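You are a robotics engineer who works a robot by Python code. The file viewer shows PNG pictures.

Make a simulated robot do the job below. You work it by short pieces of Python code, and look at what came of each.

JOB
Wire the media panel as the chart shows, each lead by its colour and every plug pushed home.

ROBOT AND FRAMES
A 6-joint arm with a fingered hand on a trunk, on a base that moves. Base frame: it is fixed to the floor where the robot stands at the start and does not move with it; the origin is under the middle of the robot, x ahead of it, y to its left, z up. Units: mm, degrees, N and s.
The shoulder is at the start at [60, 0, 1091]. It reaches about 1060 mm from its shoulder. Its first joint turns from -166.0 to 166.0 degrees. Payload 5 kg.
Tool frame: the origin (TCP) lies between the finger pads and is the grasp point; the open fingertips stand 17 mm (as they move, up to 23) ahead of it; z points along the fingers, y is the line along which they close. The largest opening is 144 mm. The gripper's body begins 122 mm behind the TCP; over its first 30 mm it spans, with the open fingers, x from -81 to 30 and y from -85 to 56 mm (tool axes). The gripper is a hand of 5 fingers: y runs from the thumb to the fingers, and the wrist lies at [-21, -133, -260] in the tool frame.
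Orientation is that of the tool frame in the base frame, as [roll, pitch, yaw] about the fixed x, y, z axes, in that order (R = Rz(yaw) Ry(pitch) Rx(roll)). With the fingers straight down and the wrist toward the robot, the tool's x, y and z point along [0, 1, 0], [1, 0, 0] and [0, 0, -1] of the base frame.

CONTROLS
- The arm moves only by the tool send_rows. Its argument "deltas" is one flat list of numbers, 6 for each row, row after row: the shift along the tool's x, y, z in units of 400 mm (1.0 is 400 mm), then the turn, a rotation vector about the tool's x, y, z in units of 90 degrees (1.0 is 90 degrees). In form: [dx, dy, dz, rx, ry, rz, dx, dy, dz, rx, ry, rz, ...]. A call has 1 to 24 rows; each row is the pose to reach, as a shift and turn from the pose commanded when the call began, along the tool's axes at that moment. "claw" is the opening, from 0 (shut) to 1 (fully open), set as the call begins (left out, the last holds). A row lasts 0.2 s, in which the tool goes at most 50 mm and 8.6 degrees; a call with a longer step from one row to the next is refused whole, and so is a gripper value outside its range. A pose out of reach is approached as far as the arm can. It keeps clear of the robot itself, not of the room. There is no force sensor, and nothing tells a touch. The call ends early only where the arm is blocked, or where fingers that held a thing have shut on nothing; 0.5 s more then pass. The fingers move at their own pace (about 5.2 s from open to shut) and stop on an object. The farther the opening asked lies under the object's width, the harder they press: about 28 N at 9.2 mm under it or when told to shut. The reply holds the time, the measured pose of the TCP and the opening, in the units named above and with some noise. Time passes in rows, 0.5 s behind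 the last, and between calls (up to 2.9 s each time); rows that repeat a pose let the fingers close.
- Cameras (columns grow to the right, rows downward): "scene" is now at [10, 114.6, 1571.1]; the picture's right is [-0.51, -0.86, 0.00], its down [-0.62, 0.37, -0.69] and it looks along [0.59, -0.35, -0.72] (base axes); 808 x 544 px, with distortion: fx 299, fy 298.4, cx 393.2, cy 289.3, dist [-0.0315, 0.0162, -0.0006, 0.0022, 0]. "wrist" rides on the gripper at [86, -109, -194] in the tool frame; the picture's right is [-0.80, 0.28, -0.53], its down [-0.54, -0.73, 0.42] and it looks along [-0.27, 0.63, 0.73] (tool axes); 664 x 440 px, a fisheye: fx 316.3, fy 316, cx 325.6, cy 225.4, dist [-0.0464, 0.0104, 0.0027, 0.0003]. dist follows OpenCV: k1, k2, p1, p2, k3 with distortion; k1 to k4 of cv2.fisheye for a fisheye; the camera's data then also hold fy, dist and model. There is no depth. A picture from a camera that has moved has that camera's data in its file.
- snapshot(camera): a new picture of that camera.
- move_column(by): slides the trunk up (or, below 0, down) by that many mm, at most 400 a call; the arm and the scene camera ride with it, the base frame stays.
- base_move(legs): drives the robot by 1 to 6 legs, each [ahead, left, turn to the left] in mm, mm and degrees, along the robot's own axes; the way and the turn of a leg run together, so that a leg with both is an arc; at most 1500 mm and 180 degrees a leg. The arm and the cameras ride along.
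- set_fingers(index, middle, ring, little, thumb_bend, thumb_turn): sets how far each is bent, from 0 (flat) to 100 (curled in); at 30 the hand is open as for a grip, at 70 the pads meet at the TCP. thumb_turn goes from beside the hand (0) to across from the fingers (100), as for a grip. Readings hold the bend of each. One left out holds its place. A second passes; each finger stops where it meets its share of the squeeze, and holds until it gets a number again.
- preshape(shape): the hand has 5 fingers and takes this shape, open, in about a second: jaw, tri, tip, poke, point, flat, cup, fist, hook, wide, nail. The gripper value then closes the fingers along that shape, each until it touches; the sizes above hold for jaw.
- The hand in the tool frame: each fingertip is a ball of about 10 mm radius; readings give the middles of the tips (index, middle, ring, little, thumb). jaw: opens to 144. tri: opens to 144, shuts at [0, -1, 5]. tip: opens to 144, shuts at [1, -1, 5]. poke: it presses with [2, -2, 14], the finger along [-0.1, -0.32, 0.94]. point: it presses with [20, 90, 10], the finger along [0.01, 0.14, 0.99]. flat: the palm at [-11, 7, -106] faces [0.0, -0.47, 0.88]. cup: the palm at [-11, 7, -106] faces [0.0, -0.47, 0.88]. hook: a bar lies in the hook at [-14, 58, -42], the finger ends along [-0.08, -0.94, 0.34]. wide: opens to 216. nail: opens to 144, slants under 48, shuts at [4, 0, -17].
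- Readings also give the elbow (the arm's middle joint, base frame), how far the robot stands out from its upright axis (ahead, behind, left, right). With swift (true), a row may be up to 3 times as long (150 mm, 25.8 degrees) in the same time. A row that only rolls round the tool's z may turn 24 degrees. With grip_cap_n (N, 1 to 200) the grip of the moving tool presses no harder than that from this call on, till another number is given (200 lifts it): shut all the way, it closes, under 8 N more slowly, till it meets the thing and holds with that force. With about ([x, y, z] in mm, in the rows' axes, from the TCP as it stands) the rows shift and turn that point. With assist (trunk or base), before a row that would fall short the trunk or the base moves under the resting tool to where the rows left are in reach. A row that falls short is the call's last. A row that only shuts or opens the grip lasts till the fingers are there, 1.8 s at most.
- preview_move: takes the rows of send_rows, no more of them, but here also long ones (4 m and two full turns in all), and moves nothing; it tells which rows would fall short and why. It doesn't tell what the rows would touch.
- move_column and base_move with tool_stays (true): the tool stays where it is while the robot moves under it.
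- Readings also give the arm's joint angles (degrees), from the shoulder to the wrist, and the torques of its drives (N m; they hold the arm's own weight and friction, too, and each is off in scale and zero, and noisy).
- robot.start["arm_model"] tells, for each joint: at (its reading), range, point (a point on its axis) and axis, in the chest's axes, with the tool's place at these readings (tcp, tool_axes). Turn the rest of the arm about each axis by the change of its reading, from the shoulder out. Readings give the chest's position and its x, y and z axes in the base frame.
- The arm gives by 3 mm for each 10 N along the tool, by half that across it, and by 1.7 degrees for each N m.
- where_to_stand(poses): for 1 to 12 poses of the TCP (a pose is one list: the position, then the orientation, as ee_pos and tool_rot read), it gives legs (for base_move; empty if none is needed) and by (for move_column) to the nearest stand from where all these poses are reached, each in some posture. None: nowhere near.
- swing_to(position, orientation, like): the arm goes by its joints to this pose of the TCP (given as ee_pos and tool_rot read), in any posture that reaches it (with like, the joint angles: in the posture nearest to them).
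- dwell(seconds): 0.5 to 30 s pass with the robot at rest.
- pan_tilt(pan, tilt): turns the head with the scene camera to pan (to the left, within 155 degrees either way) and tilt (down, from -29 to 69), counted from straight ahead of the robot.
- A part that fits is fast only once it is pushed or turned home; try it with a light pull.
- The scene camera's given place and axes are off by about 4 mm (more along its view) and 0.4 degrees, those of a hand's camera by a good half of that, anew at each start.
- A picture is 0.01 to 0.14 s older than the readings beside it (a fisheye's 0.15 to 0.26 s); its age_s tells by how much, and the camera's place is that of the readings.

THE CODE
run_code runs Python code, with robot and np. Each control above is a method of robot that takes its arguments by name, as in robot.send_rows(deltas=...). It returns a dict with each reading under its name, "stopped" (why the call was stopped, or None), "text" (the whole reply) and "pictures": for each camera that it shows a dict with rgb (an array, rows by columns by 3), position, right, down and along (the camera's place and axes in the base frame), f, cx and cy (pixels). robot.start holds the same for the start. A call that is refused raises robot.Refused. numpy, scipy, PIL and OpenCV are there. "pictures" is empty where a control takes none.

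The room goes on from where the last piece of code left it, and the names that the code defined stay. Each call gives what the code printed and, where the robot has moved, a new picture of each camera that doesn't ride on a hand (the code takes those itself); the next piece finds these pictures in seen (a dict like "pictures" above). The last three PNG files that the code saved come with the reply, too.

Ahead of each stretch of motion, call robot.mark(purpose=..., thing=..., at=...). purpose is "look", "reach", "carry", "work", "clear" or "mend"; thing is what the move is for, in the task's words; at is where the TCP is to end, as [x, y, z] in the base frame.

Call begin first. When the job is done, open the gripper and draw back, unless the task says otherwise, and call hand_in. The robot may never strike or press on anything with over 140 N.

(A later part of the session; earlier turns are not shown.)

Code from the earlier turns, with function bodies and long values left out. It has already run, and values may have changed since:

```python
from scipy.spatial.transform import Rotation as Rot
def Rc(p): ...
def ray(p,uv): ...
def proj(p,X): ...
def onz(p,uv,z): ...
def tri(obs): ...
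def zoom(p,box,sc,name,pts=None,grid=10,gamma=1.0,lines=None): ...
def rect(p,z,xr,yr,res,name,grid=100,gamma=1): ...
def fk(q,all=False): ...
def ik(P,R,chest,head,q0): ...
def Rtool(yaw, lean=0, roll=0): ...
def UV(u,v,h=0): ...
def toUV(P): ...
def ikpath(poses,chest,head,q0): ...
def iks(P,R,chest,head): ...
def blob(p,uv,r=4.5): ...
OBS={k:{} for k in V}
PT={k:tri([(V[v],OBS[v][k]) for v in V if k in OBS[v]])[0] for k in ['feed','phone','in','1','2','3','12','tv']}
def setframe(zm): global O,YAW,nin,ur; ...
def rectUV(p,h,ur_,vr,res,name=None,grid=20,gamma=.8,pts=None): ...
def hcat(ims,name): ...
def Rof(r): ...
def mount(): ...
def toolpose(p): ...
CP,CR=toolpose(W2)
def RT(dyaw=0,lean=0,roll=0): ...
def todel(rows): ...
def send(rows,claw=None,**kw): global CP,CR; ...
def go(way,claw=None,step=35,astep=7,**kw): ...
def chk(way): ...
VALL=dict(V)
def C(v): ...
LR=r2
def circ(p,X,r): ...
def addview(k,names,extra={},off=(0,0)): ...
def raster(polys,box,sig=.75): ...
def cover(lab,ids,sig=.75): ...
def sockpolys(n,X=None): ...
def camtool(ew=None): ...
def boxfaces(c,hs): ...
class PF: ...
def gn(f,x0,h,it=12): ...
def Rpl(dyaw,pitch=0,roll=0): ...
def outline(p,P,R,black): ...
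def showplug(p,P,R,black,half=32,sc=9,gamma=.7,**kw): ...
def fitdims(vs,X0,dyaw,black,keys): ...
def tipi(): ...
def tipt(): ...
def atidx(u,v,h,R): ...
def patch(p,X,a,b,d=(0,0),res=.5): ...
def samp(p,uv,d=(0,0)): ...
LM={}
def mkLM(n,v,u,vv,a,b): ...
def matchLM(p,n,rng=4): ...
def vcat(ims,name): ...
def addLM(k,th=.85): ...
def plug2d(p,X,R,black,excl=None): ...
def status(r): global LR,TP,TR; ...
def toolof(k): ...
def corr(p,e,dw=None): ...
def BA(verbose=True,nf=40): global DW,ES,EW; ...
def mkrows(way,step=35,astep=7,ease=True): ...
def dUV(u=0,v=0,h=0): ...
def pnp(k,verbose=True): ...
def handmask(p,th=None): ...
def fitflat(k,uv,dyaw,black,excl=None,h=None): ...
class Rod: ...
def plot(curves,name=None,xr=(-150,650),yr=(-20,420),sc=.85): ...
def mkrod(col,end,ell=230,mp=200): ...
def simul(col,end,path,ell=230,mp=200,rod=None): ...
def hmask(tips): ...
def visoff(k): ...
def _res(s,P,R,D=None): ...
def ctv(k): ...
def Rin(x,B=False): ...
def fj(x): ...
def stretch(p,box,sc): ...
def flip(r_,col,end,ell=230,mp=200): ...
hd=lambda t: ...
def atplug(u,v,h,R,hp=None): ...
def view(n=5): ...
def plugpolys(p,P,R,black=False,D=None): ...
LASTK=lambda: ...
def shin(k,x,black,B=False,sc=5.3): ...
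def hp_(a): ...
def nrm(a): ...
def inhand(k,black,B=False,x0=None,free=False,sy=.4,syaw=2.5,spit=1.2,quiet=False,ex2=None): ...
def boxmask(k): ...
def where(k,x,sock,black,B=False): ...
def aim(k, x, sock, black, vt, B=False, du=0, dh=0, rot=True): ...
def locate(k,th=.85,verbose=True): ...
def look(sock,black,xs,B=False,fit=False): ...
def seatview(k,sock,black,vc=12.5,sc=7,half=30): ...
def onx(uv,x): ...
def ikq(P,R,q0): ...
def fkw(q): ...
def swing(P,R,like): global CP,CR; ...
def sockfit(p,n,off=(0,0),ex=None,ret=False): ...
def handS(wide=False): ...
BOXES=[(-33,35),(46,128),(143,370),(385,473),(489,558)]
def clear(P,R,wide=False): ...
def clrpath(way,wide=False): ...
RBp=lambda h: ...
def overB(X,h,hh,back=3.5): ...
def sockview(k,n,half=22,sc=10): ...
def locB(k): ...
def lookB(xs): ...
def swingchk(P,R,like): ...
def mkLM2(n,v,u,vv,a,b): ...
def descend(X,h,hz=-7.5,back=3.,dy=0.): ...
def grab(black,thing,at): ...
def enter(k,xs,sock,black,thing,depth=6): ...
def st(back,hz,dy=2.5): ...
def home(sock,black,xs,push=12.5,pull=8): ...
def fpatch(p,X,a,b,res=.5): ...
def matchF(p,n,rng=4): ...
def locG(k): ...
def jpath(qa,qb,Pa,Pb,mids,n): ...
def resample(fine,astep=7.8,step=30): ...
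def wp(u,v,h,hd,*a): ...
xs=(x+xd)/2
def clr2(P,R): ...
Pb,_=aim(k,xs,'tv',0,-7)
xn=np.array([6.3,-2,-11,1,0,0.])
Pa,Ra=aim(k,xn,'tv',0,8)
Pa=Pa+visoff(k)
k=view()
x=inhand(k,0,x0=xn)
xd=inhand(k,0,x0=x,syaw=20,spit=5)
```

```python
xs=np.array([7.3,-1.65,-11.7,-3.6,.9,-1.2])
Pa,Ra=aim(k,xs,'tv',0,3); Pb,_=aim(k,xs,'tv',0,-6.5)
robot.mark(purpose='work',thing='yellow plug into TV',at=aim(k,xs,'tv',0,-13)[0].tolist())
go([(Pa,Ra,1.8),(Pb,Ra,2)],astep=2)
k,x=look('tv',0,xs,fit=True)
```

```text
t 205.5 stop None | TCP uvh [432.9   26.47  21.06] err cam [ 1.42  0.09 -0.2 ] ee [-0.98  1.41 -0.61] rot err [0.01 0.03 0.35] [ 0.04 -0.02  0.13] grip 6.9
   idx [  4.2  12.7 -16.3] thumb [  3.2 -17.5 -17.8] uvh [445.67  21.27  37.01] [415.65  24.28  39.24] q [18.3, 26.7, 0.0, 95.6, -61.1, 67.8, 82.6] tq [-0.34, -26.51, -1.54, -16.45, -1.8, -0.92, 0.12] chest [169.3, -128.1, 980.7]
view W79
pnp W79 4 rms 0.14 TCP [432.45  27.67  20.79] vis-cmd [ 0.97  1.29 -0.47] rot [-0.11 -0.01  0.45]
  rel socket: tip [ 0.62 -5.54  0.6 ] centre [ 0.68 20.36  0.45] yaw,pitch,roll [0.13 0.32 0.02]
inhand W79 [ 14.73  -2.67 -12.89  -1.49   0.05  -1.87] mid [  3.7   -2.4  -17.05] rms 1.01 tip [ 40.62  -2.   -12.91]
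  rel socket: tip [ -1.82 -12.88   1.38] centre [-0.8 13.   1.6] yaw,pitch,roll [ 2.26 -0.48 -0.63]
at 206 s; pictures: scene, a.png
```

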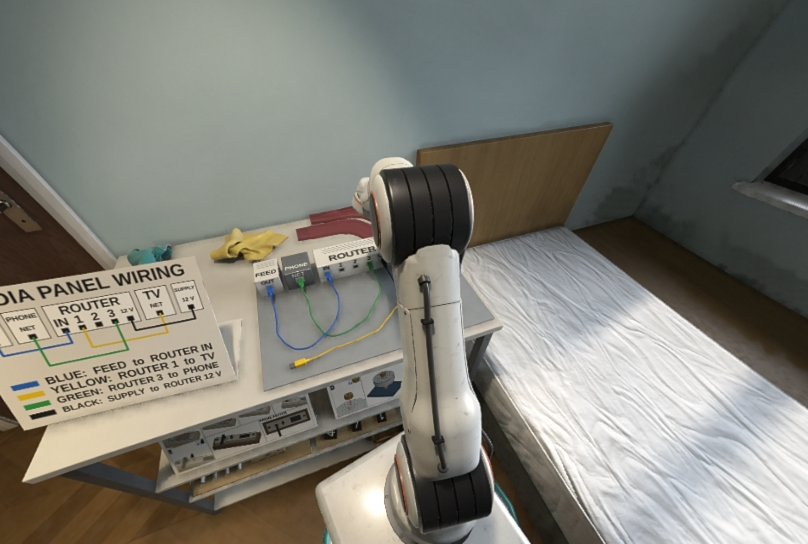

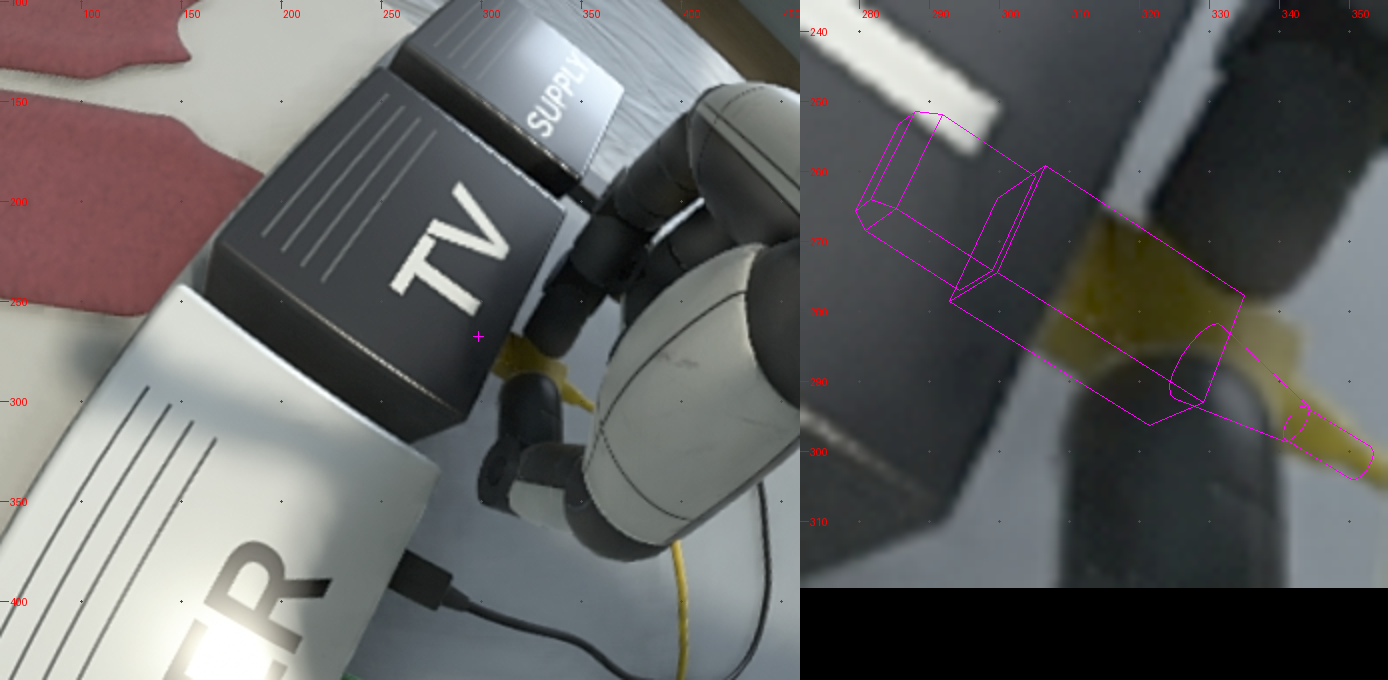

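```python
home('tv',0,xs,push=13,pull=9)
```

```text
t 207.4 stop None | TCP uvh [433.62  18.47  19.69] err cam [ 2.14  5.09 -1.57] ee [1.11 5.09 0.19] rot err [-0.11  0.09  0.47] [-0.06  0.09  0.43] grip 7.1
   idx [  4.2  12.7 -16.3] thumb [ -0.2 -16.5 -17.5] uvh [446.37  13.32  35.68] [417.55  19.59  37.55] q [18.2, 28.1, 0.0, 93.5, -61.1, 68.6, 82.1] tq [-3.39, -27.35, -1.86, -20.53, -2.31, -3.56, 0.71] chest [168.9, -126.7, 980.8]
view W80
pnp W80 4 rms 0.11 TCP [432.09  19.23  22.16] vis-cmd [0.61 5.85 0.9 ] rot [-0.11 -0.01  0.59]
  rel socket: tip [  0.34 -13.99   1.96] centre [ 0.33 11.91  1.82] yaw,pitch,roll [-0.01  0.32  0.01]
t 208.6 stop None | TCP uvh [430.83  19.87  21.38] err cam [-0.65 -2.51  0.12] ee [-0.51  0.14 -0.31] rot err [-0.01  0.1   0.26] [-0.16  0.08  0.03] grip 7.2
   idx [  4.2  12.7 -16.3] thumb [  2.8 -16.9 -17. ] uvh [443.59  14.67  37.35] [414.18  18.09  38.76] q [18.1, 27.3, 0.0, 94.6, -61.1, 68.2, 82.3] tq [0.33, -26.72, -1.63, -13.88, -1.66, 0.67, -0.12] chest [170.2, -129.1, 981.0]
view W81
pnp W81 4 rms 0.26 TCP [431.95  21.13  21.14] vis-cmd [ 0.47 -1.25 -0.12] rot [-0.16  0.12  0.34]
  rel socket: tip [  0.05 -12.05   1.02] centre [ 0.16 13.85  0.81] yaw,pitch,roll [ 0.24  0.46 -0.03]
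at 209 s; pictures: scene, a.png, b.png
```

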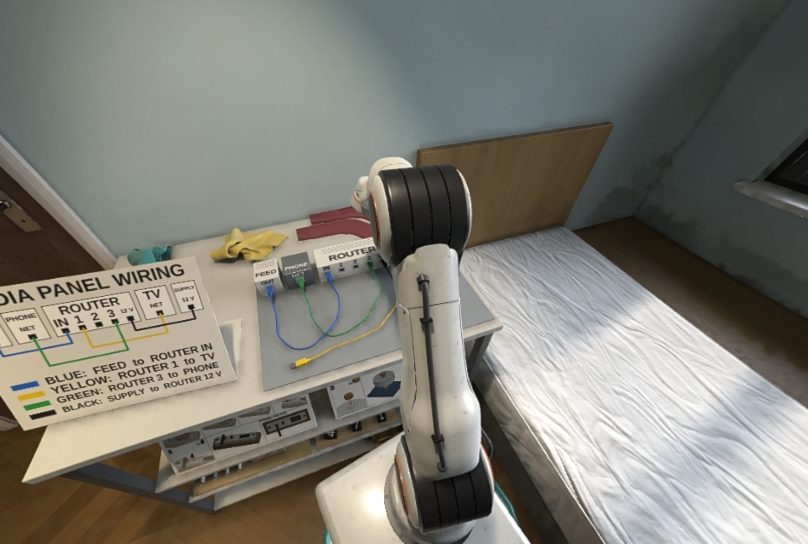

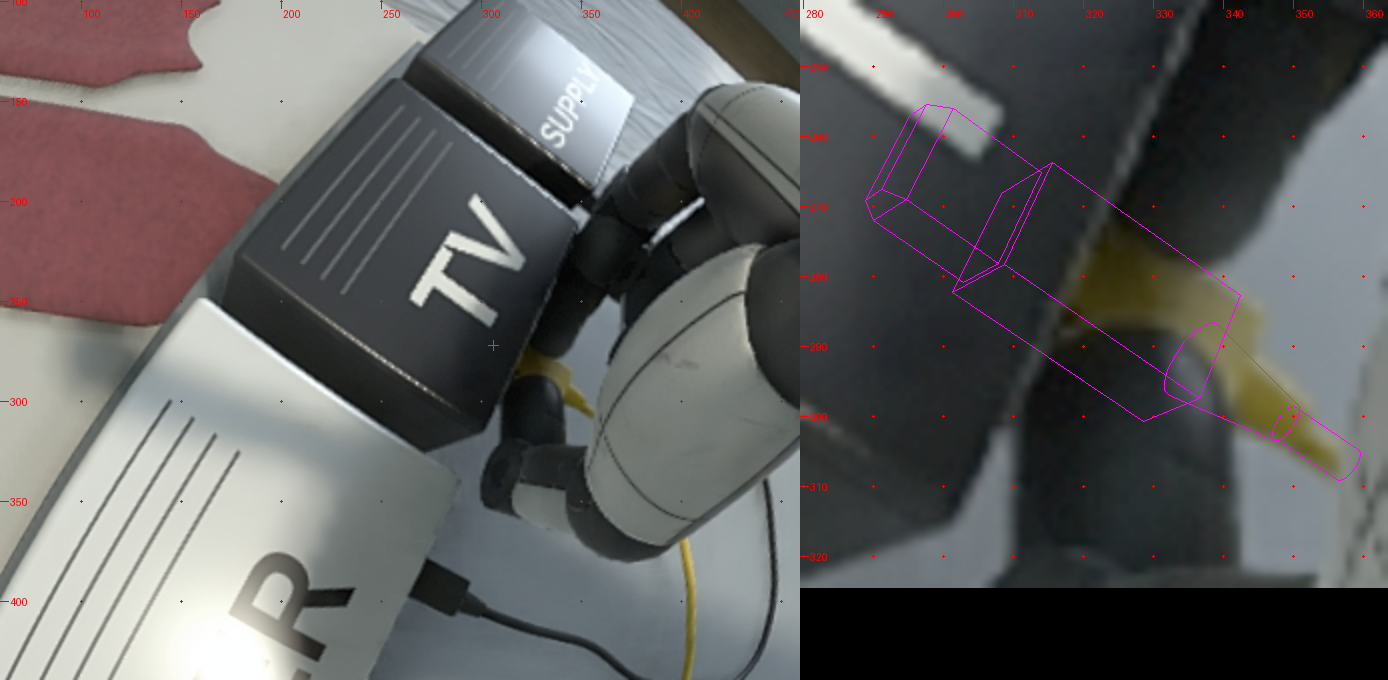

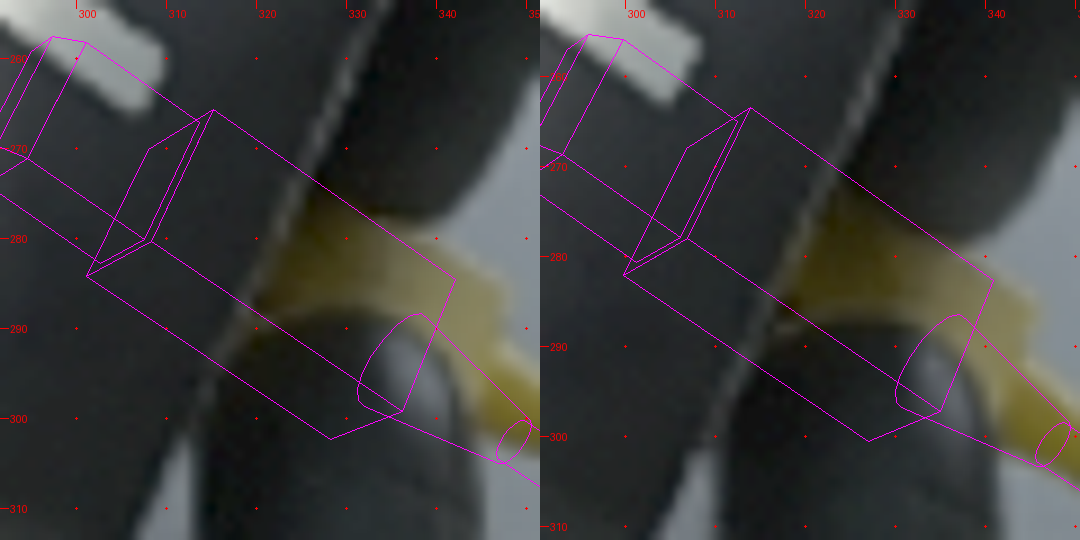

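```python
def edgeview(k,u0,u1,box=(290,230,370,320),sc=6):
    p=C(k); L=np.array([UV(u,0,64) for u in np.linspace(u0,u1,30)])
    return zoom(p,box,sc,None,grid=10,gamma=.55,lines=[proj(p,L)])
hcat([edgeview('W81',385,473),edgeview('W72',200,370),edgeview('W52',143,260)],'a.png')
hcat([seatview('W79','tv',0,20.4,sc=8),seatview('W80','tv',0,16,sc=8),seatview('W81','tv',0,16,sc=8)],'b.png')
print(list(OBS['W81']),{n:toUV(PT[n]).round(1) for n in LM})
```

```text
['Ltv', 'Ltv1', 'Ltv2', 'Lr4'] {'Lfeed': array([  0.1, -21.9,  64.1]), 'Lphone': array([ 86.9, -22. ,  64.1]), 'Lr1': array([206.7, -21.9,  64.1]), 'Lr2': array([258. , -21.9,  64.1]), 'Lr3': array([309.3, -21.8,  64.1]), 'Ltv': array([429.8, -21.8,  64.1]), 'Lsup': array([524.1, -21.8,  64.1]), 'Ltv1': array([401. , -64.2,  64.2]), 'Ltv2': array([458.3, -64.2,  64.1]), 'Lsu1': array([501.5, -64.1,  64.1]), 'Lsu2': array([545.4, -64.1,  64. ]), 'Lr4': array([340.1, -64.4,  64. ]), 'Lr5': array([319.8, -23.8,  64.1]), 'Lp1': array([ 68. , -22. ,  64.1]), 'Lp2': array([103.9, -21.9,  64.1]), 'Lf2': array([ -0. , -22.1,  64.1]), 'Lq1': array([193. , -24. ,  64.1]), 'Lq2': array([230. , -24. ,  64.1]), 'Lq3': array([275. , -24. ,  64.1]), 'Lq4': array([174. , -64. ,  64.1]), 'Lp3': array([ 60. , -64. ,  64.1]), 'Lp4': array([113. , -64. ,  64.1]), 'Lp5': array([ 98. , -24. ,  64.1])}
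at 209 s; pictures: a.png, b.png
```

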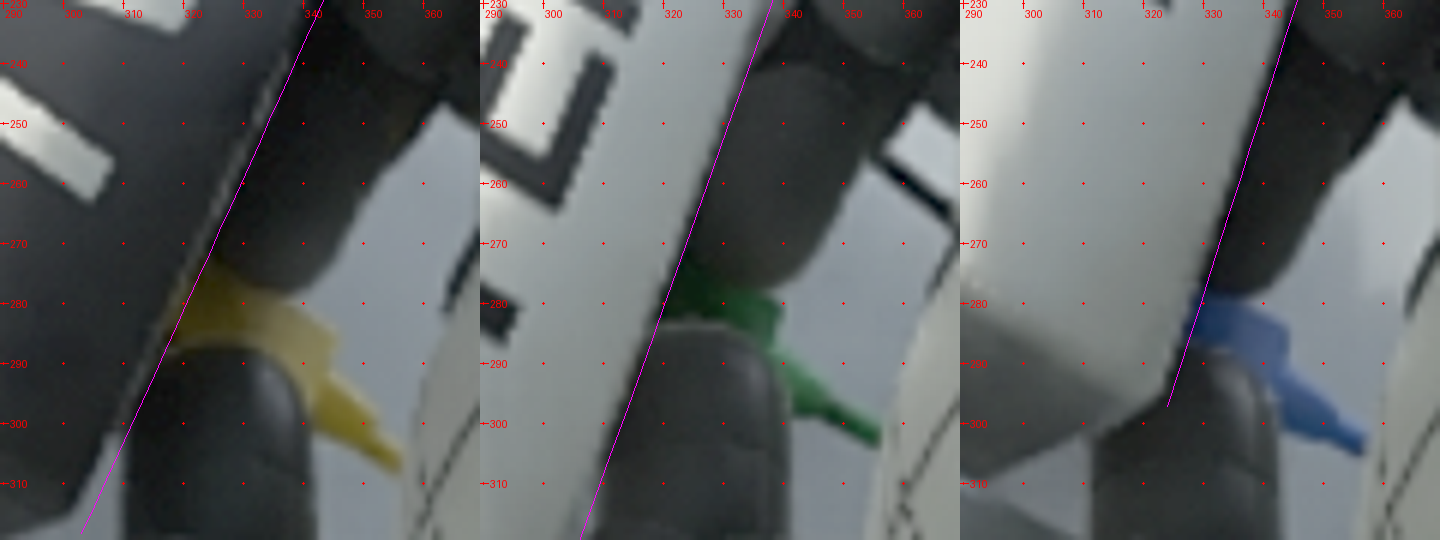

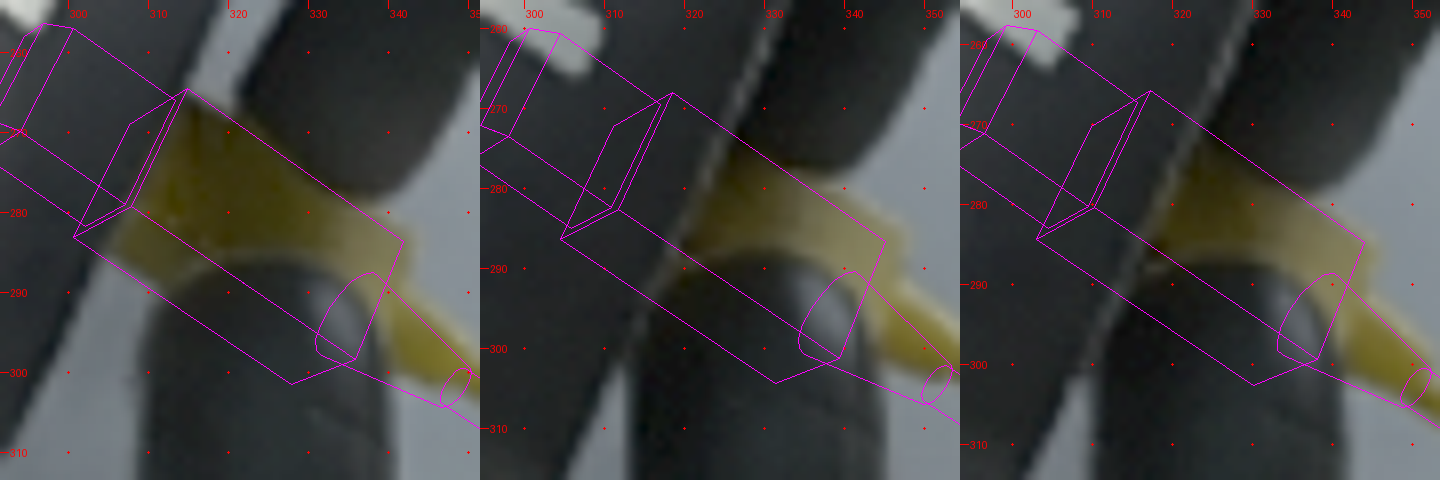

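```python
Rn=RT(0); Pn=PT['tv']+dUV(0,16.7,0)-Rn@np.array([9.5,-1.3,-11.3])
robot.mark(purpose='mend',thing='yellow plug at TV, grip farther back',at=Pn.tolist())
send([(CP,CR)],claw=.11)
go([(Pn,Rn,6)])
k=view(); locate(k); k0=k
robot.mark(purpose='work',thing='yellow plug into TV',at=(Pn+dUV(0,-4,0)).tolist())
send([(CP,CR)],claw=0,grip_cap_n=28)
k=view(); locate(k)
hcat([seatview(k0,'tv',0,16.7,sc=9),seatview(k,'tv',0,16.7,sc=9)],'b.png')
```

```text
t 209.9 stop None | TCP uvh [431.1   22.9   21.52] err cam [-0.38  0.52  0.26] ee [-0.65  1.59 -1.01] rot err [-0.   -0.06  0.2 ] [-0.16 -0.02  0.13] grip 16.1
   idx [  4.7  18.  -15.8] thumb [  2.  -18.9 -18.3] uvh [449.09  16.78  36.84] [412.53  22.01  40.24] q [18.1, 27.2, 0.0, 94.7, -61.0, 68.2, 82.3] tq [0.28, -26.96, -1.72, -14.81, -1.96, -0.27, 0.09] chest [169.7, -128.9, 981.0]
t 210.8 stop None | TCP uvh [432.22  25.13  19.82] err cam [ 1.02 -1.08 -0.89] ee [ 0.08 -0.3   0.14] rot err [0.1  0.13 0.36] [-0.    0.1   0.13] grip 16.2
   idx [  4.7  18.  -15.8] thumb [  2.  -18.9 -18.3] uvh [450.28  20.58  35.6 ] [413.37  23.06  38.16] q [17.4, 27.8, 0.0, 94.5, -63.0, 71.3, 86.3] tq [-0.33, -25.92, -1.91, -14.75, -2.19, 0.06, 0.06] chest [169.8, -128.9, 981.0]
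view W82
pnp W82 4 rms 0.31 TCP [431.88  26.7   20.4 ] vis-cmd [ 0.68  0.49 -0.31] rot [ 0.01 -0.01  0.05]
t 211.9 stop None | TCP uvh [431.84  25.25  19.7 ] err cam [ 0.64 -0.97 -1.01] ee [-0.33 -0.32 -0.06] rot err [0.07 0.05 0.32] [-0.1  -0.    0.13] grip 9.5
   idx [  3.7  14.4 -15. ] thumb [  2.7 -15.7 -18.2] uvh [446.28  21.64  34.69] [416.18  22.47  37.92] q [17.3, 27.8, 0.0, 94.4, -63.0, 71.4, 86.3] tq [0.18, -27.63, -1.89, -14.38, -2.22, -0.15, 0.11] chest [169.8, -128.9, 981.0]
view W83
pnp W83 4 rms 0.24 TCP [431.62  27.02  20.17] vis-cmd [ 0.42  0.81 -0.54] rot [-0.05 -0.02  0.44]
at 212 s; pictures: scene, b.png
```

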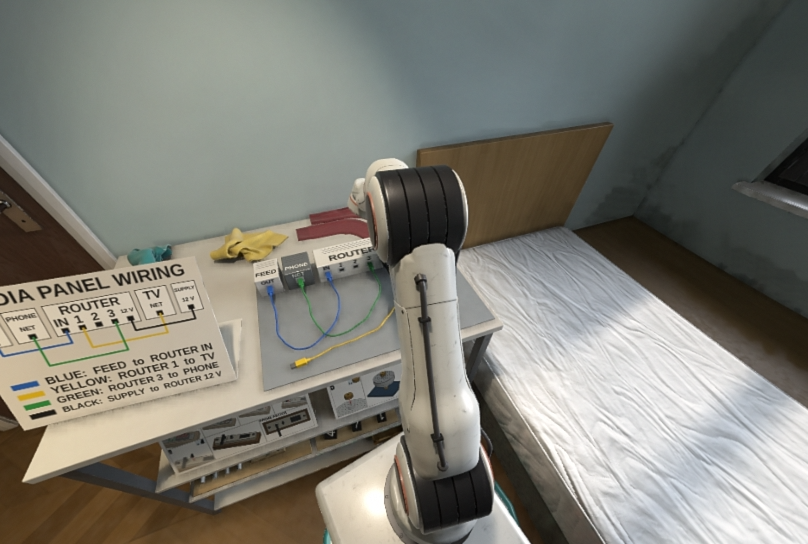

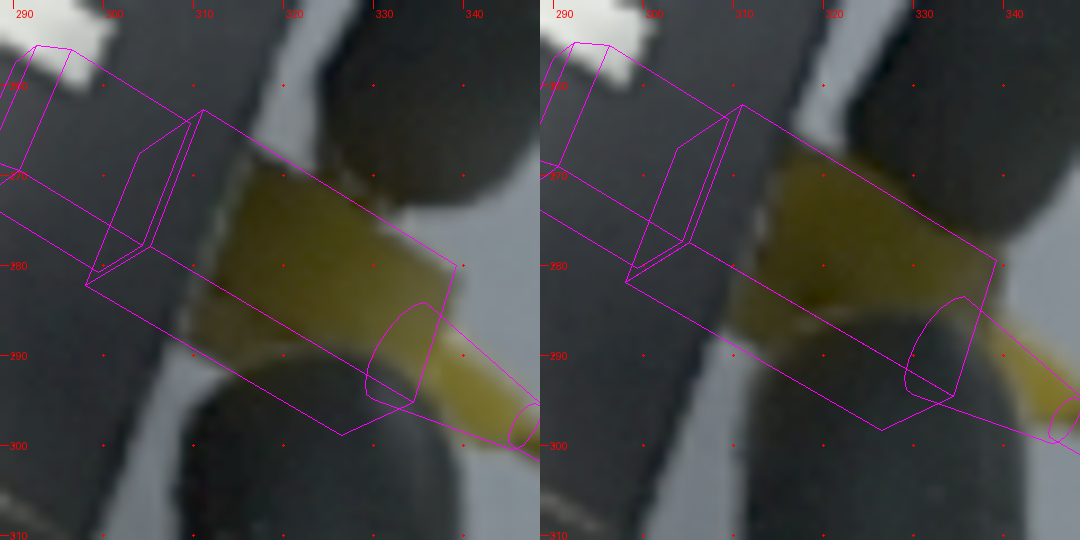

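```python
go([(CP+dUV(0,-11,0),CR,2.5)])
k=view(); locate(k)
hcat([seatview(k,'tv',0,13,sc=9),edgeview(k,385,473)],'b.png')
```

```text
t 213.5 stop None | TCP uvh [431.92  21.56  19.36] err cam [ 0.72  6.34 -1.34] ee [ 0.59  6.14 -0.86] rot err [-0.1   0.09  0.52] [-0.1   0.1   0.53] grip 8.2
   idx [  3.7  14.4 -15. ] thumb [ -0.1 -14.8 -19.3] uvh [446.33  18.01  34.39] [417.09  21.55  38.64] q [17.2, 28.9, 0.0, 93.0, -63.1, 72.1, 86.0] tq [-3.39, -27.64, -1.86, -20.29, -2.67, -3.33, 0.6] chest [168.7, -128.2, 980.5]
view W84
pnp W84 4 rms 0.26 TCP [432.47  22.14  19.82] vis-cmd [ 1.27  6.93 -0.89] rot [-0.22 -0.07  0.72]
at 214 s; pictures: scene, b.png
```

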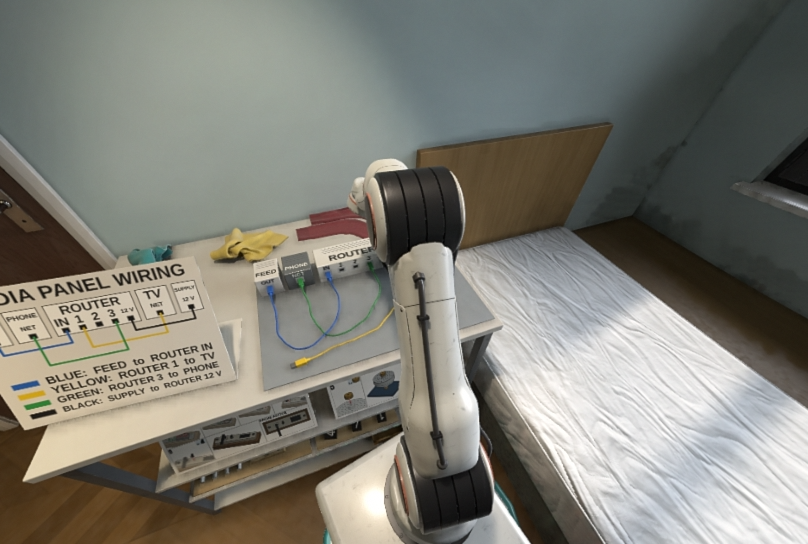

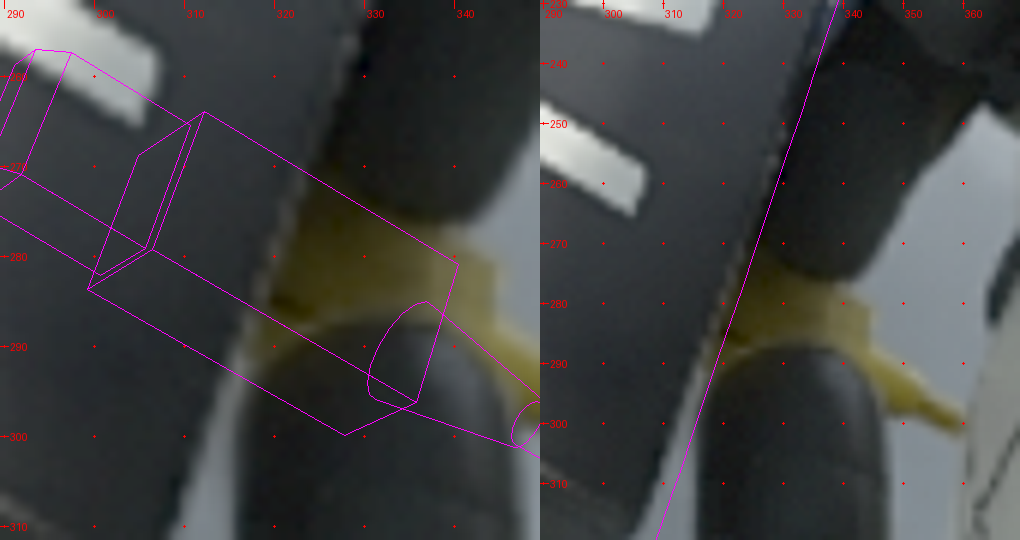

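```python
def Jv(q):
    q=np.array(q,float); P0=toUV(fkw(q)[0]); return np.array([(toUV(fkw(q+np.eye(7)[i]*.01)[0])-P0)/np.radians(.01)/1000 for i in range(7)])
J=Jv([17.2,28.9,0,93,-63.1,72.1,86]); print(J.round(3))
def F(q,a,b):
    J=Jv(q); i=[0,1,3,4,5,6]; w=np.array([.3,.3,.6,1,1,1]); d=(np.array(a)-b)[i]; f=np.linalg.lstsq(J[i]*w[:,None],d*w,rcond=None)[0]; return f.round(1),(J[i]@f-d).round(1)
print('tv',F([17.2,28.9,0,93,-63.1,72.1,86],[-3.39,-27.64,-1.86,-20.29,-2.67,-3.33,0.6],[0.18,-27.63,-1.89,-14.38,-2.22,-0.15,0.11]))
print('3 push',F([4.2,28.9,0,92.6,-63.7,81.8,91.4],[-0.51,-25.91,-1.94,-18.68,-2.78,-2.73,0.45],[-0.24,-26.39,-2.11,-14.54,-1.96,0.06,0.06]))
print('3 slip',F([4.2,28.9,0,92.6,-63.7,81.8,91.4],[-0.87,-25.55,-1.62,-16.93,-2.34,-1.63,0.28],[-0.24,-26.39,-2.11,-14.54,-1.96,0.06,0.06]))
print('3 pull',F([4.2,28.9,0,92.6,-63.7,81.8,91.4],[1.48,-25.46,-1.76,-11.23,-1.42,2.03,-0.25],[-0.24,-26.39,-2.11,-14.54,-1.96,0.06,0.06]))
print('phone',F([9.6,21.0,0.0,106.9,-106.0,-51.1,51.9],[2.78,-25.81,-2.14,-19.35,3.0,2.66,-0.42],[-0.19,-24.26,-1.71,-14.4,2.02,0.07,0.14]))
```

```text
[[ 0.59  0.2   0.  ]
 [-0.02  0.15 -0.61]
 [ 0.    0.    0.  ]
 [-0.06  0.44 -0.41]
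 [-0.21  0.04 -0.11]
 [ 0.    0.22 -0.02]
 [ 0.02 -0.05  0.01]]
tv (array([ -0.2, -15. ,  -2.4]), array([ 0.4, -0.8,  0.3,  0.1, -0.1,  0.2]))
3 push (array([  0.7, -12.6,  -3.8]), array([-0.3, -0.1,  0.1, -0. ,  0. ,  0.2]))
3 slip (array([-0.1, -7.8, -3. ]), array([ 0. , -0.3,  0.1,  0. , -0. ,  0.1]))
3 pull (array([1.2, 8.4, 0.8]), array([-0.4, -0.1,  0.1, -0.1, -0.1, -0.1]))
phone (array([  1.4, -12.3,  -1. ]), array([-0.4,  0.4, -0.3, -0.3, -0.1, -0.1]))
at 214 s; pictures: none, as the robot has not moved
```

```python
go([(CP+dUV(-.5,-4,0),CR,2.5)])
k=view(); locate(k)
print(F(LR['joint angles'],LR[[n for n in LR if 'torq' in n][0]],[0.18,-27.63,-1.89,-14.38,-2.22,-0.15,0.11]))
hcat([seatview(k,'tv',0,13,sc=9),edgeview(k,385,473)],'b.png')
```

```text
t 214.3 stop None | TCP uvh [432.15  17.45  21.25] err cam [1.45 6.24 0.55] ee [ 0.35  6.01 -1.16] rot err [-0.17  0.12  0.74] [-0.1   0.2   0.43] grip 8.2
   idx [  3.7  14.4 -15. ] thumb [ -0.1 -14.8 -19.3] uvh [446.55  13.97  36.3 ] [417.29  17.4   40.51] q [17.2, 29.4, 0.0, 92.1, -63.0, 72.4, 85.8] tq [-3.09, -29.65, -2.35, -21.24, -2.63, -3.92, 0.62] chest [168.7, -128.2, 980.5]
view W85
pnp W85 4 rms 0.25 TCP [431.72  19.32  20.04] vis-cmd [ 1.02  8.11 -0.67] rot [-0.24 -0.01  0.82]
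(array([ -0.5, -16.6,  -1. ]), array([-0.4,  0.1,  0. , -0.1,  0.1,  0.3]))
at 214 s; pictures: scene, b.png
```

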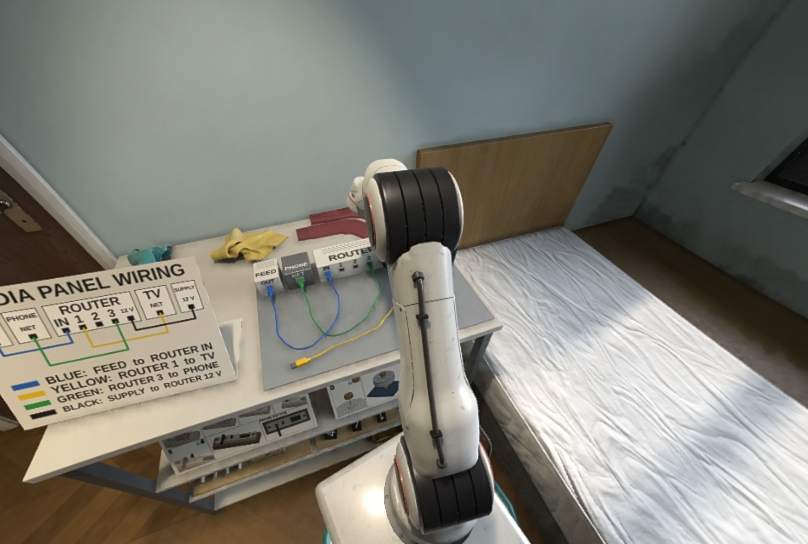

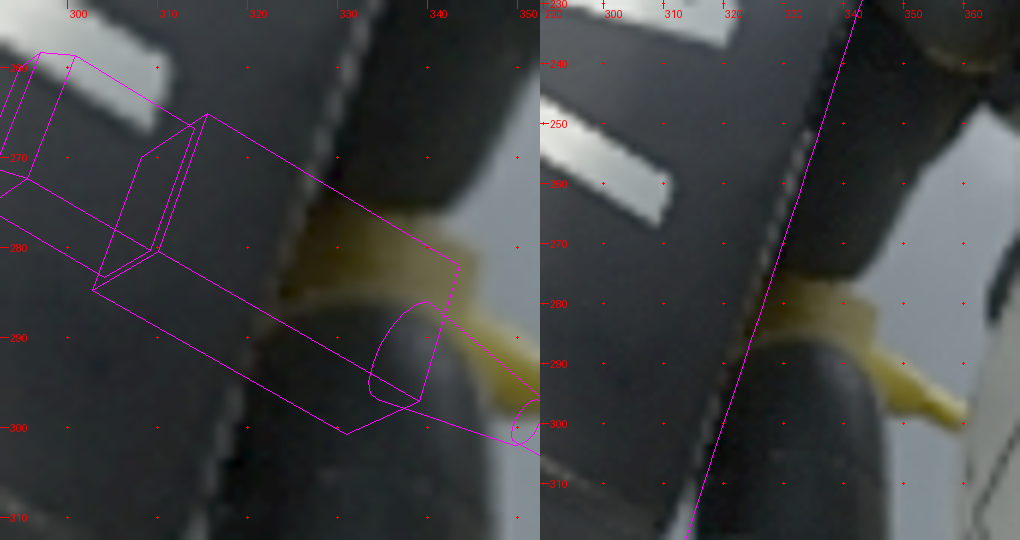

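```python
TQ=[n for n in LR if 'torq' in n][0]; tq0=[0.18,-27.63,-1.89,-14.38,-2.22,-0.15,0.11]
go([(CP+dUV(0,-3,0),CR,3)])
ka=view(); locate(ka); print(F(LR['joint angles'],LR[TQ],tq0))
go([(CP+dUV(0,17,0),CR,4)])
k=view(); locate(k); print(F(LR['joint angles'],LR[TQ],tq0))
hcat([seatview(ka,'tv',0,13,sc=9),seatview(k,'tv',0,13,sc=9)],'b.png')
```

```text
t 214.9 stop None | TCP uvh [429.88  14.35  20.22] err cam [-0.82  6.14 -0.49] ee [ 0.06  6.83 -1.36] rot err [0.1  0.27 0.69] [-0.    0.2   0.53] grip 7.8
   idx [  3.7  14.4 -15. ] thumb [ -0.1 -14.8 -19.3] uvh [444.34  10.9   35.21] [415.11  14.37  39.55] q [17.1, 29.8, 0.0, 91.5, -62.9, 72.6, 85.6] tq [-3.38, -28.72, -1.55, -22.28, -3.07, -4.21, 0.68] chest [168.5, -128.1, 980.5]
view W86
pnp W86 4 rms 0.16 TCP [430.94  16.61  20.32] vis-cmd [ 0.25  8.39 -0.39] rot [0.04 0.14 0.88]
(array([  0.8, -18.8,  -1.6]), array([ 0.2, -0.8,  0.3,  0.1, -0.1,  0.4]))
t 216.6 stop None | TCP uvh [431.35  21.92  21.1 ] err cam [ 0.65 -3.29  0.39] ee [-0.72 -3.74 -0.06] rot err [-0.06  0.02  0.11] [-0.1   0.1  -0.07] grip 7.6
   idx [  4.5  13.3 -15.5] thumb [  3.1 -15.2 -18.3] uvh [444.65  17.45  36.61] [416.14  18.8   39.38] q [17.2, 28.2, 0.0, 93.7, -63.0, 71.7, 85.9] tq [2.77, -26.82, -1.93, -11.67, -1.74, 1.8, -0.27] chest [170.4, -129.6, 980.8]
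view W87
pnp W87 4 rms 0.30 TCP [430.76  21.74  20.38] vis-cmd [ 0.06 -3.48 -0.32] rot [-0.18  0.12  0.26]
(array([-0. ,  8.3,  1.4]), array([-0.9, -0.4,  0.4, -0.3, -0.1, -0. ]))
at 217 s; pictures: scene, b.png
```

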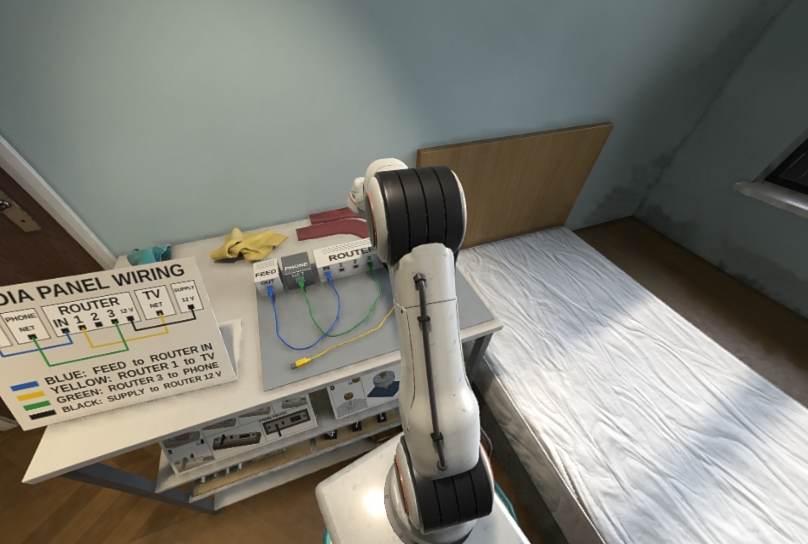

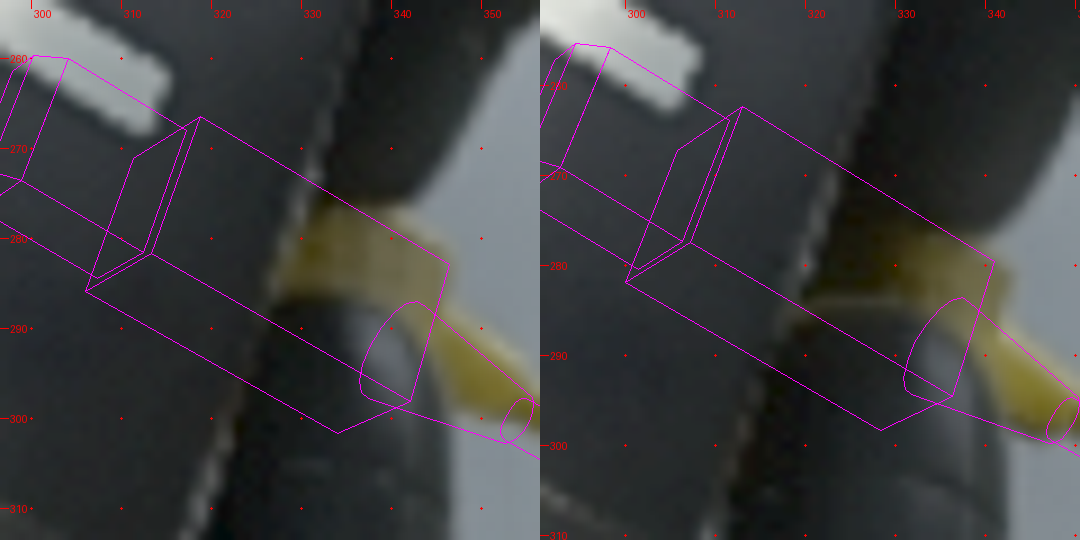

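```python
for ln in (-6,6):
    Rn=RT(-1,ln); Pn=PT['tv']+dUV(0,9,0)-Rn@np.array([10,-1.0,-11.3]); print(ln,clr2(Pn,Rn))
ln=max((-6,6),key=lambda l:clr2(PT['tv']+dUV(0,9,0)-RT(-1,l)@np.array([10,-1.0,-11.3]),RT(-1,l))[0][1])
Rn=RT(-1,ln); Pn=PT['tv']+dUV(0,14.3+6.8,0)-Rn@np.array([3.6,-.8,-11.6]); print(toUV(Pn))
robot.mark(purpose='mend',thing='yellow plug at TV, press home again',at=Pn.tolist())
send([(CP,CR)],claw=.11)
go([(Pn,Rn,6)])
send([(CP,CR)],claw=0,grip_cap_n=28); k0=view(); locate(k0); tq0=list(LR[TQ])
go([(CP+dUV(-1.8,-12,0),CR,2.5)])
k=view(); locate(k); print(F(LR['joint angles'],LR[TQ],tq0))
hcat([seatview(k0,'tv',0,13,sc=9),seatview(k,'tv',0,13,sc=9)],'b.png')
```

```text
-6 [('index', np.float64(-3.2), array([473.,   7.,  65.])), ('thumb', np.float64(0.6), array([380.,  11.,  65.])), ('thenar', np.float64(26.1), array([373.,   5., 113.]))]
6 [('index', np.float64(1.7), array([444.,  12.,  36.])), ('thumb', np.float64(4.4), array([415.,  16.,  38.])), ('thenar', np.float64(29.4), array([373.,  21., 112.]))]
[430.66  23.49  20.09]
t 217.9 stop None | TCP uvh [430.54  25.75  19.44] err cam [-0.15  0.54 -1.27] ee [-0.67 -0.09 -0.96] rot err [0.02 0.02 0.23] [-0.    0.1   0.23] grip 15.7
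   idx [  4.6  17.8 -15.2] thumb [  3.  -19.2 -18.7] uvh [448.37  21.23  34.64] [411.36  22.68  38.15] q [17.2, 28.1, 0.0, 94.1, -63.0, 71.5, 86.2] tq [0.03, -27.0, -2.12, -14.21, -1.97, -0.18, 0.06] chest [169.5, -128.8, 980.3]
t 218.7 stop None | TCP uvh [429.17  23.43  19.09] err cam [-1.49 -0.06 -1.01] ee [-1.4   0.75  0.26] rot err [0.19 0.05 0.16] [0.1  0.   0.03] grip 15.8
   idx [  3.4  18.6 -15.7] thumb [  3.  -19.2 -18.7] uvh [447.85  22.08  34.99] [410.06  22.04  38.07] q [17.5, 24.9, 0.0, 99.4, -63.3, 64.5, 95.1] tq [-0.04, -25.47, -1.75, -15.14, -2.02, -0.08, 0.04] chest [169.5, -128.8, 980.3]
t 220.5 stop None | TCP uvh [429.74  24.49  19.69] err cam [-0.92  1.   -0.4 ] ee [0.35 0.34 0.76] rot err [ 0.16 -0.17  0.14] [ 0.1  -0.1   0.03] grip 9.6
   idx [  5.2  15.  -15.9] thumb [  3.  -15.4 -18.5] uvh [444.85  21.23  35.99] [414.42  23.08  38.45] q [17.6, 25.1, 0.0, 99.2, -63.3, 64.7, 95.0] tq [0.74, -27.47, -1.9, -16.09, -2.62, -0.7, 0.28] chest [169.5, -128.7, 980.3]
view W88
pnp W88 6 rms 0.31 TCP [431.5   24.26  19.34] vis-cmd [ 0.85  0.77 -0.75] rot [ 0.04 -0.27  0.23]
t 222.1 stop None | TCP uvh [430.5   16.95  19.27] err cam [ 1.65  5.46 -0.82] ee [ 1.11  5.41 -1.44] rot err [0.1  0.06 0.51] [0.26 0.   0.43] grip 9.3
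   idx [  3.3  14.7 -16. ] thumb [  1.1 -14.8 -18.7] uvh [445.28  15.75  35.49] [415.74  17.45  38.02] q [17.3, 26.2, 0.0, 97.6, -63.2, 65.4, 94.8] tq [-3.76, -28.46, -1.95, -20.68, -2.77, -4.03, 0.62] chest [168.5, -128.3, 980.7]
view W89
pnp W89 6 rms 0.18 TCP [430.22  18.15  20.1 ] vis-cmd [1.37 6.66 0.01] rot [ 0.15 -0.17  0.61]
(array([ -2.2, -13.9,  -2.8]), array([ 0.3,  0.6, -0.4,  0.2,  0.2,  0.2]))
at 222 s; pictures: scene, b.png
```

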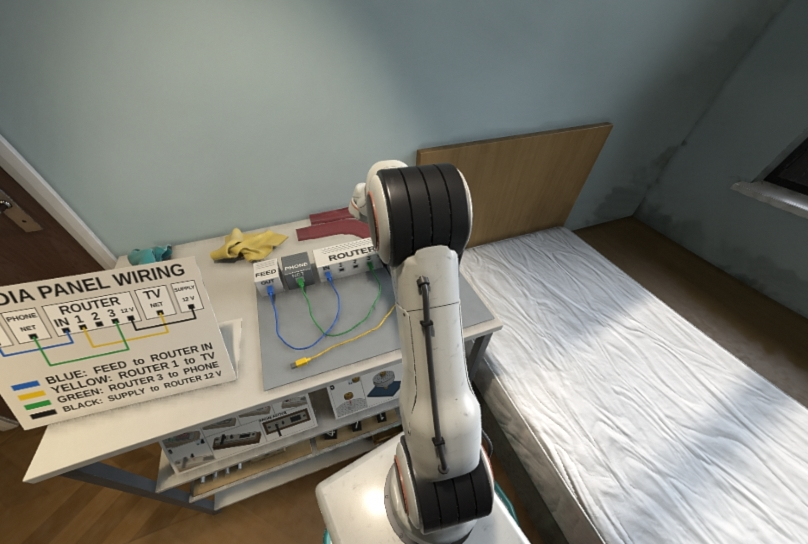

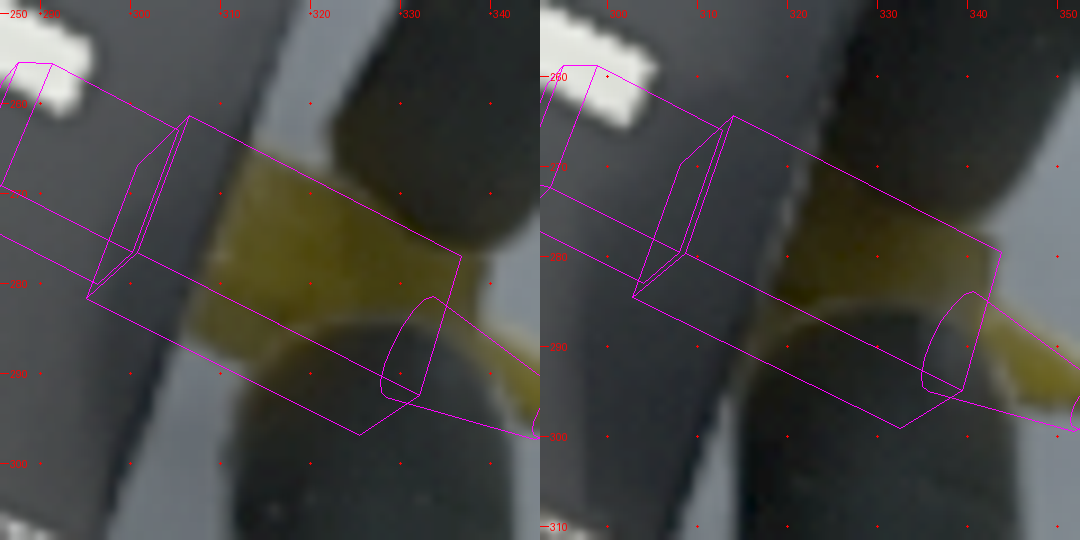

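```python
tq0=[-0.04,-26.4,-1.75,-15.14,-2.02,-0.08,0.04]
robot.mark(purpose='work',thing='yellow plug in TV, press home and pull test',at=(Pn+dUV(0,-2,0)).tolist())
go([(CP+dUV(0,-2.5,0),CR,3)])
ka=view(); locate(ka); print(F(LR['joint angles'],LR[TQ],tq0))
go([(CP+dUV(1.5,16,0),CR,4)])
k=view(); locate(k); print(F(LR['joint angles'],LR[TQ],tq0))
hcat([seatview(ka,'tv',0,13,sc=9),seatview(k,'tv',0,13,sc=9)],'b.png')
```

```text
t 222.6 stop None | TCP uvh [431.15  16.21  19.39] err cam [ 2.29  7.22 -0.7 ] ee [ 0.29  7.86 -1.64] rot err [-0.01 -0.06  0.68] [0.16 0.   0.43] grip 9.5
   idx [  3.3  14.7 -16. ] thumb [ -0.5 -14.9 -19.3] uvh [445.91  15.02  35.63] [416.2   18.27  38.55] q [17.3, 26.4, 0.0, 97.3, -63.1, 65.7, 94.7] tq [-5.47, -29.18, -2.24, -22.98, -2.65, -4.63, 0.65] chest [168.4, -128.4, 980.7]
view W90
pnp W90 6 rms 0.19 TCP [430.59  17.84  19.83] vis-cmd [ 1.74  8.84 -0.27] rot [ 0.04 -0.27  0.69]
(array([ -1.9, -19.4,  -1. ]), array([ 0.3,  0.5, -0.3,  0.2,  0.2,  0.3]))
t 224.5 stop None | TCP uvh [433.58  29.42  19.92] err cam [ 3.22  4.43 -0.18] ee [ 1.99  4.59 -1.54] rot err [0.18 0.24 2.02] [0.16 0.3  1.32] grip 6.9
   idx [ 17.   12.6 -13.6] thumb [  3.2 -14.4 -18.9] uvh [447.08  14.69  35.2 ] [419.39  27.55  39.15] q [17.7, 24.7, 0.0, 99.8, -63.3, 65.0, 96.1] tq [-5.41, -28.41, -1.84, -20.17, -2.96, -3.46, -0.91] chest [168.6, -128.8, 980.7]
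view W91
pnp W91 6 rms 0.18 TCP [433.33  28.04  19.83] vis-cmd [ 2.97  3.04 -0.27] rot [ 0.16 -0.1   1.11]
(array([ -1.9, -13.1,  -0.6]), array([ 1.5,  0.4, -0.5,  0.7,  0.4,  1.5]))
at 225 s; pictures: scene, b.png
```

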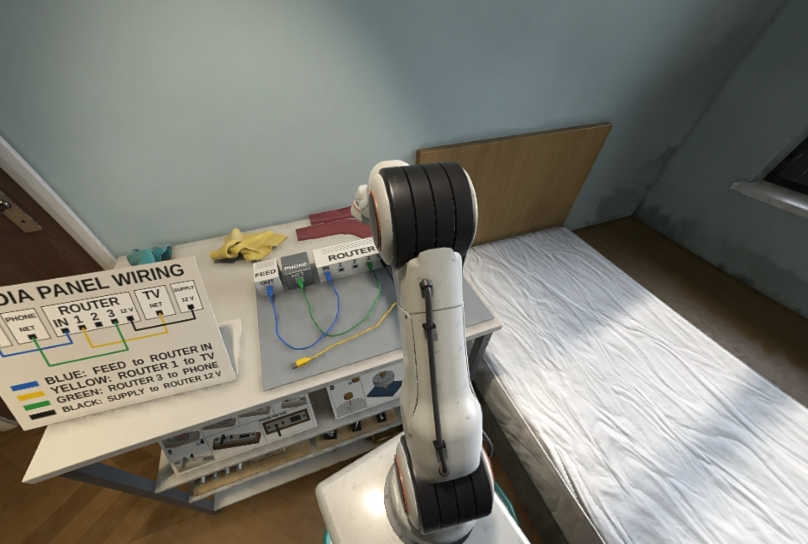

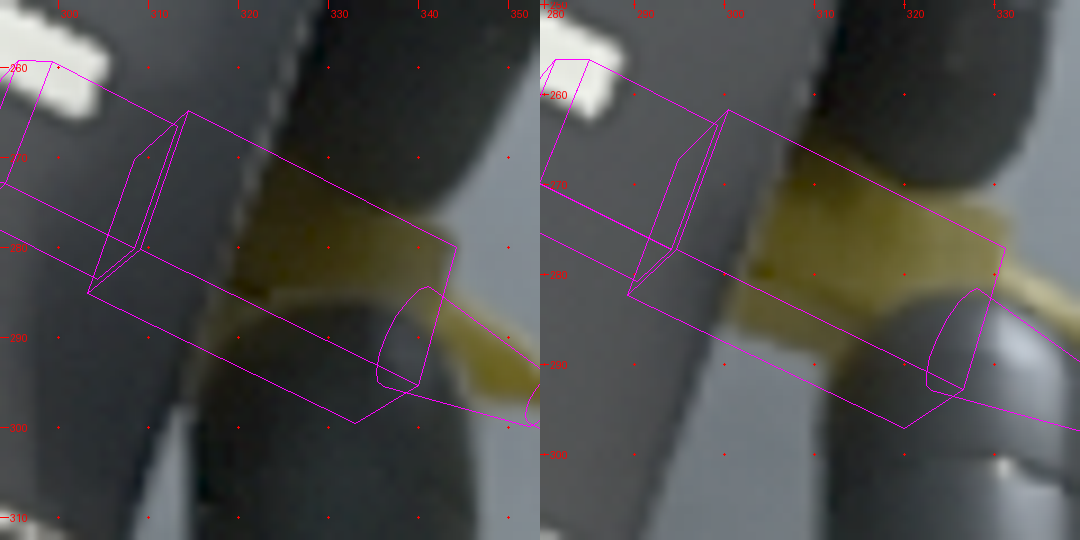

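```python
robot.mark(purpose='mend',thing='yellow plug in TV, relieve the pinch',at=CP.tolist())
send([(CP,CR)],claw=.11)
k=view(); locate(k); print(F(LR['joint angles'],LR[TQ],tq0))
hcat([zoom(VALL[k],(200,150,450,400),2.2,None,grid=50,gamma=.7),seatview(k,'tv',0,13,sc=9)],'b.png')
```

```text
t 226.6 stop None | TCP uvh [430.    24.61  22.11] err cam [-0.36 -0.39  2.02] ee [-0.86  0.02  2.46] rot err [ 0.17 -0.1   0.08] [-0.   -0.1   0.03] grip 15.0
   idx [  4.   19.4 -15.2] thumb [  3.1 -19.1 -17.6] uvh [449.49  22.55  37.58] [410.98  22.98  40.  ] q [17.5, 24.8, 0.0, 99.5, -63.2, 64.6, 95.0] tq [0.4, -25.49, -1.88, -14.52, -2.0, -0.09, 0.1] chest [169.4, -129.1, 981.8]
view W92
pnp W92 6 rms 0.23 TCP [431.17  25.27  20.81] vis-cmd [0.81 0.28 0.72] rot [ 0.09 -0.17  0.2 ]
(array([ 0.8, -0.3, -1.8]), array([-0. ,  0.1, -0. , -0. ,  0. , -0.1]))
at 227 s; pictures: scene, b.png
```

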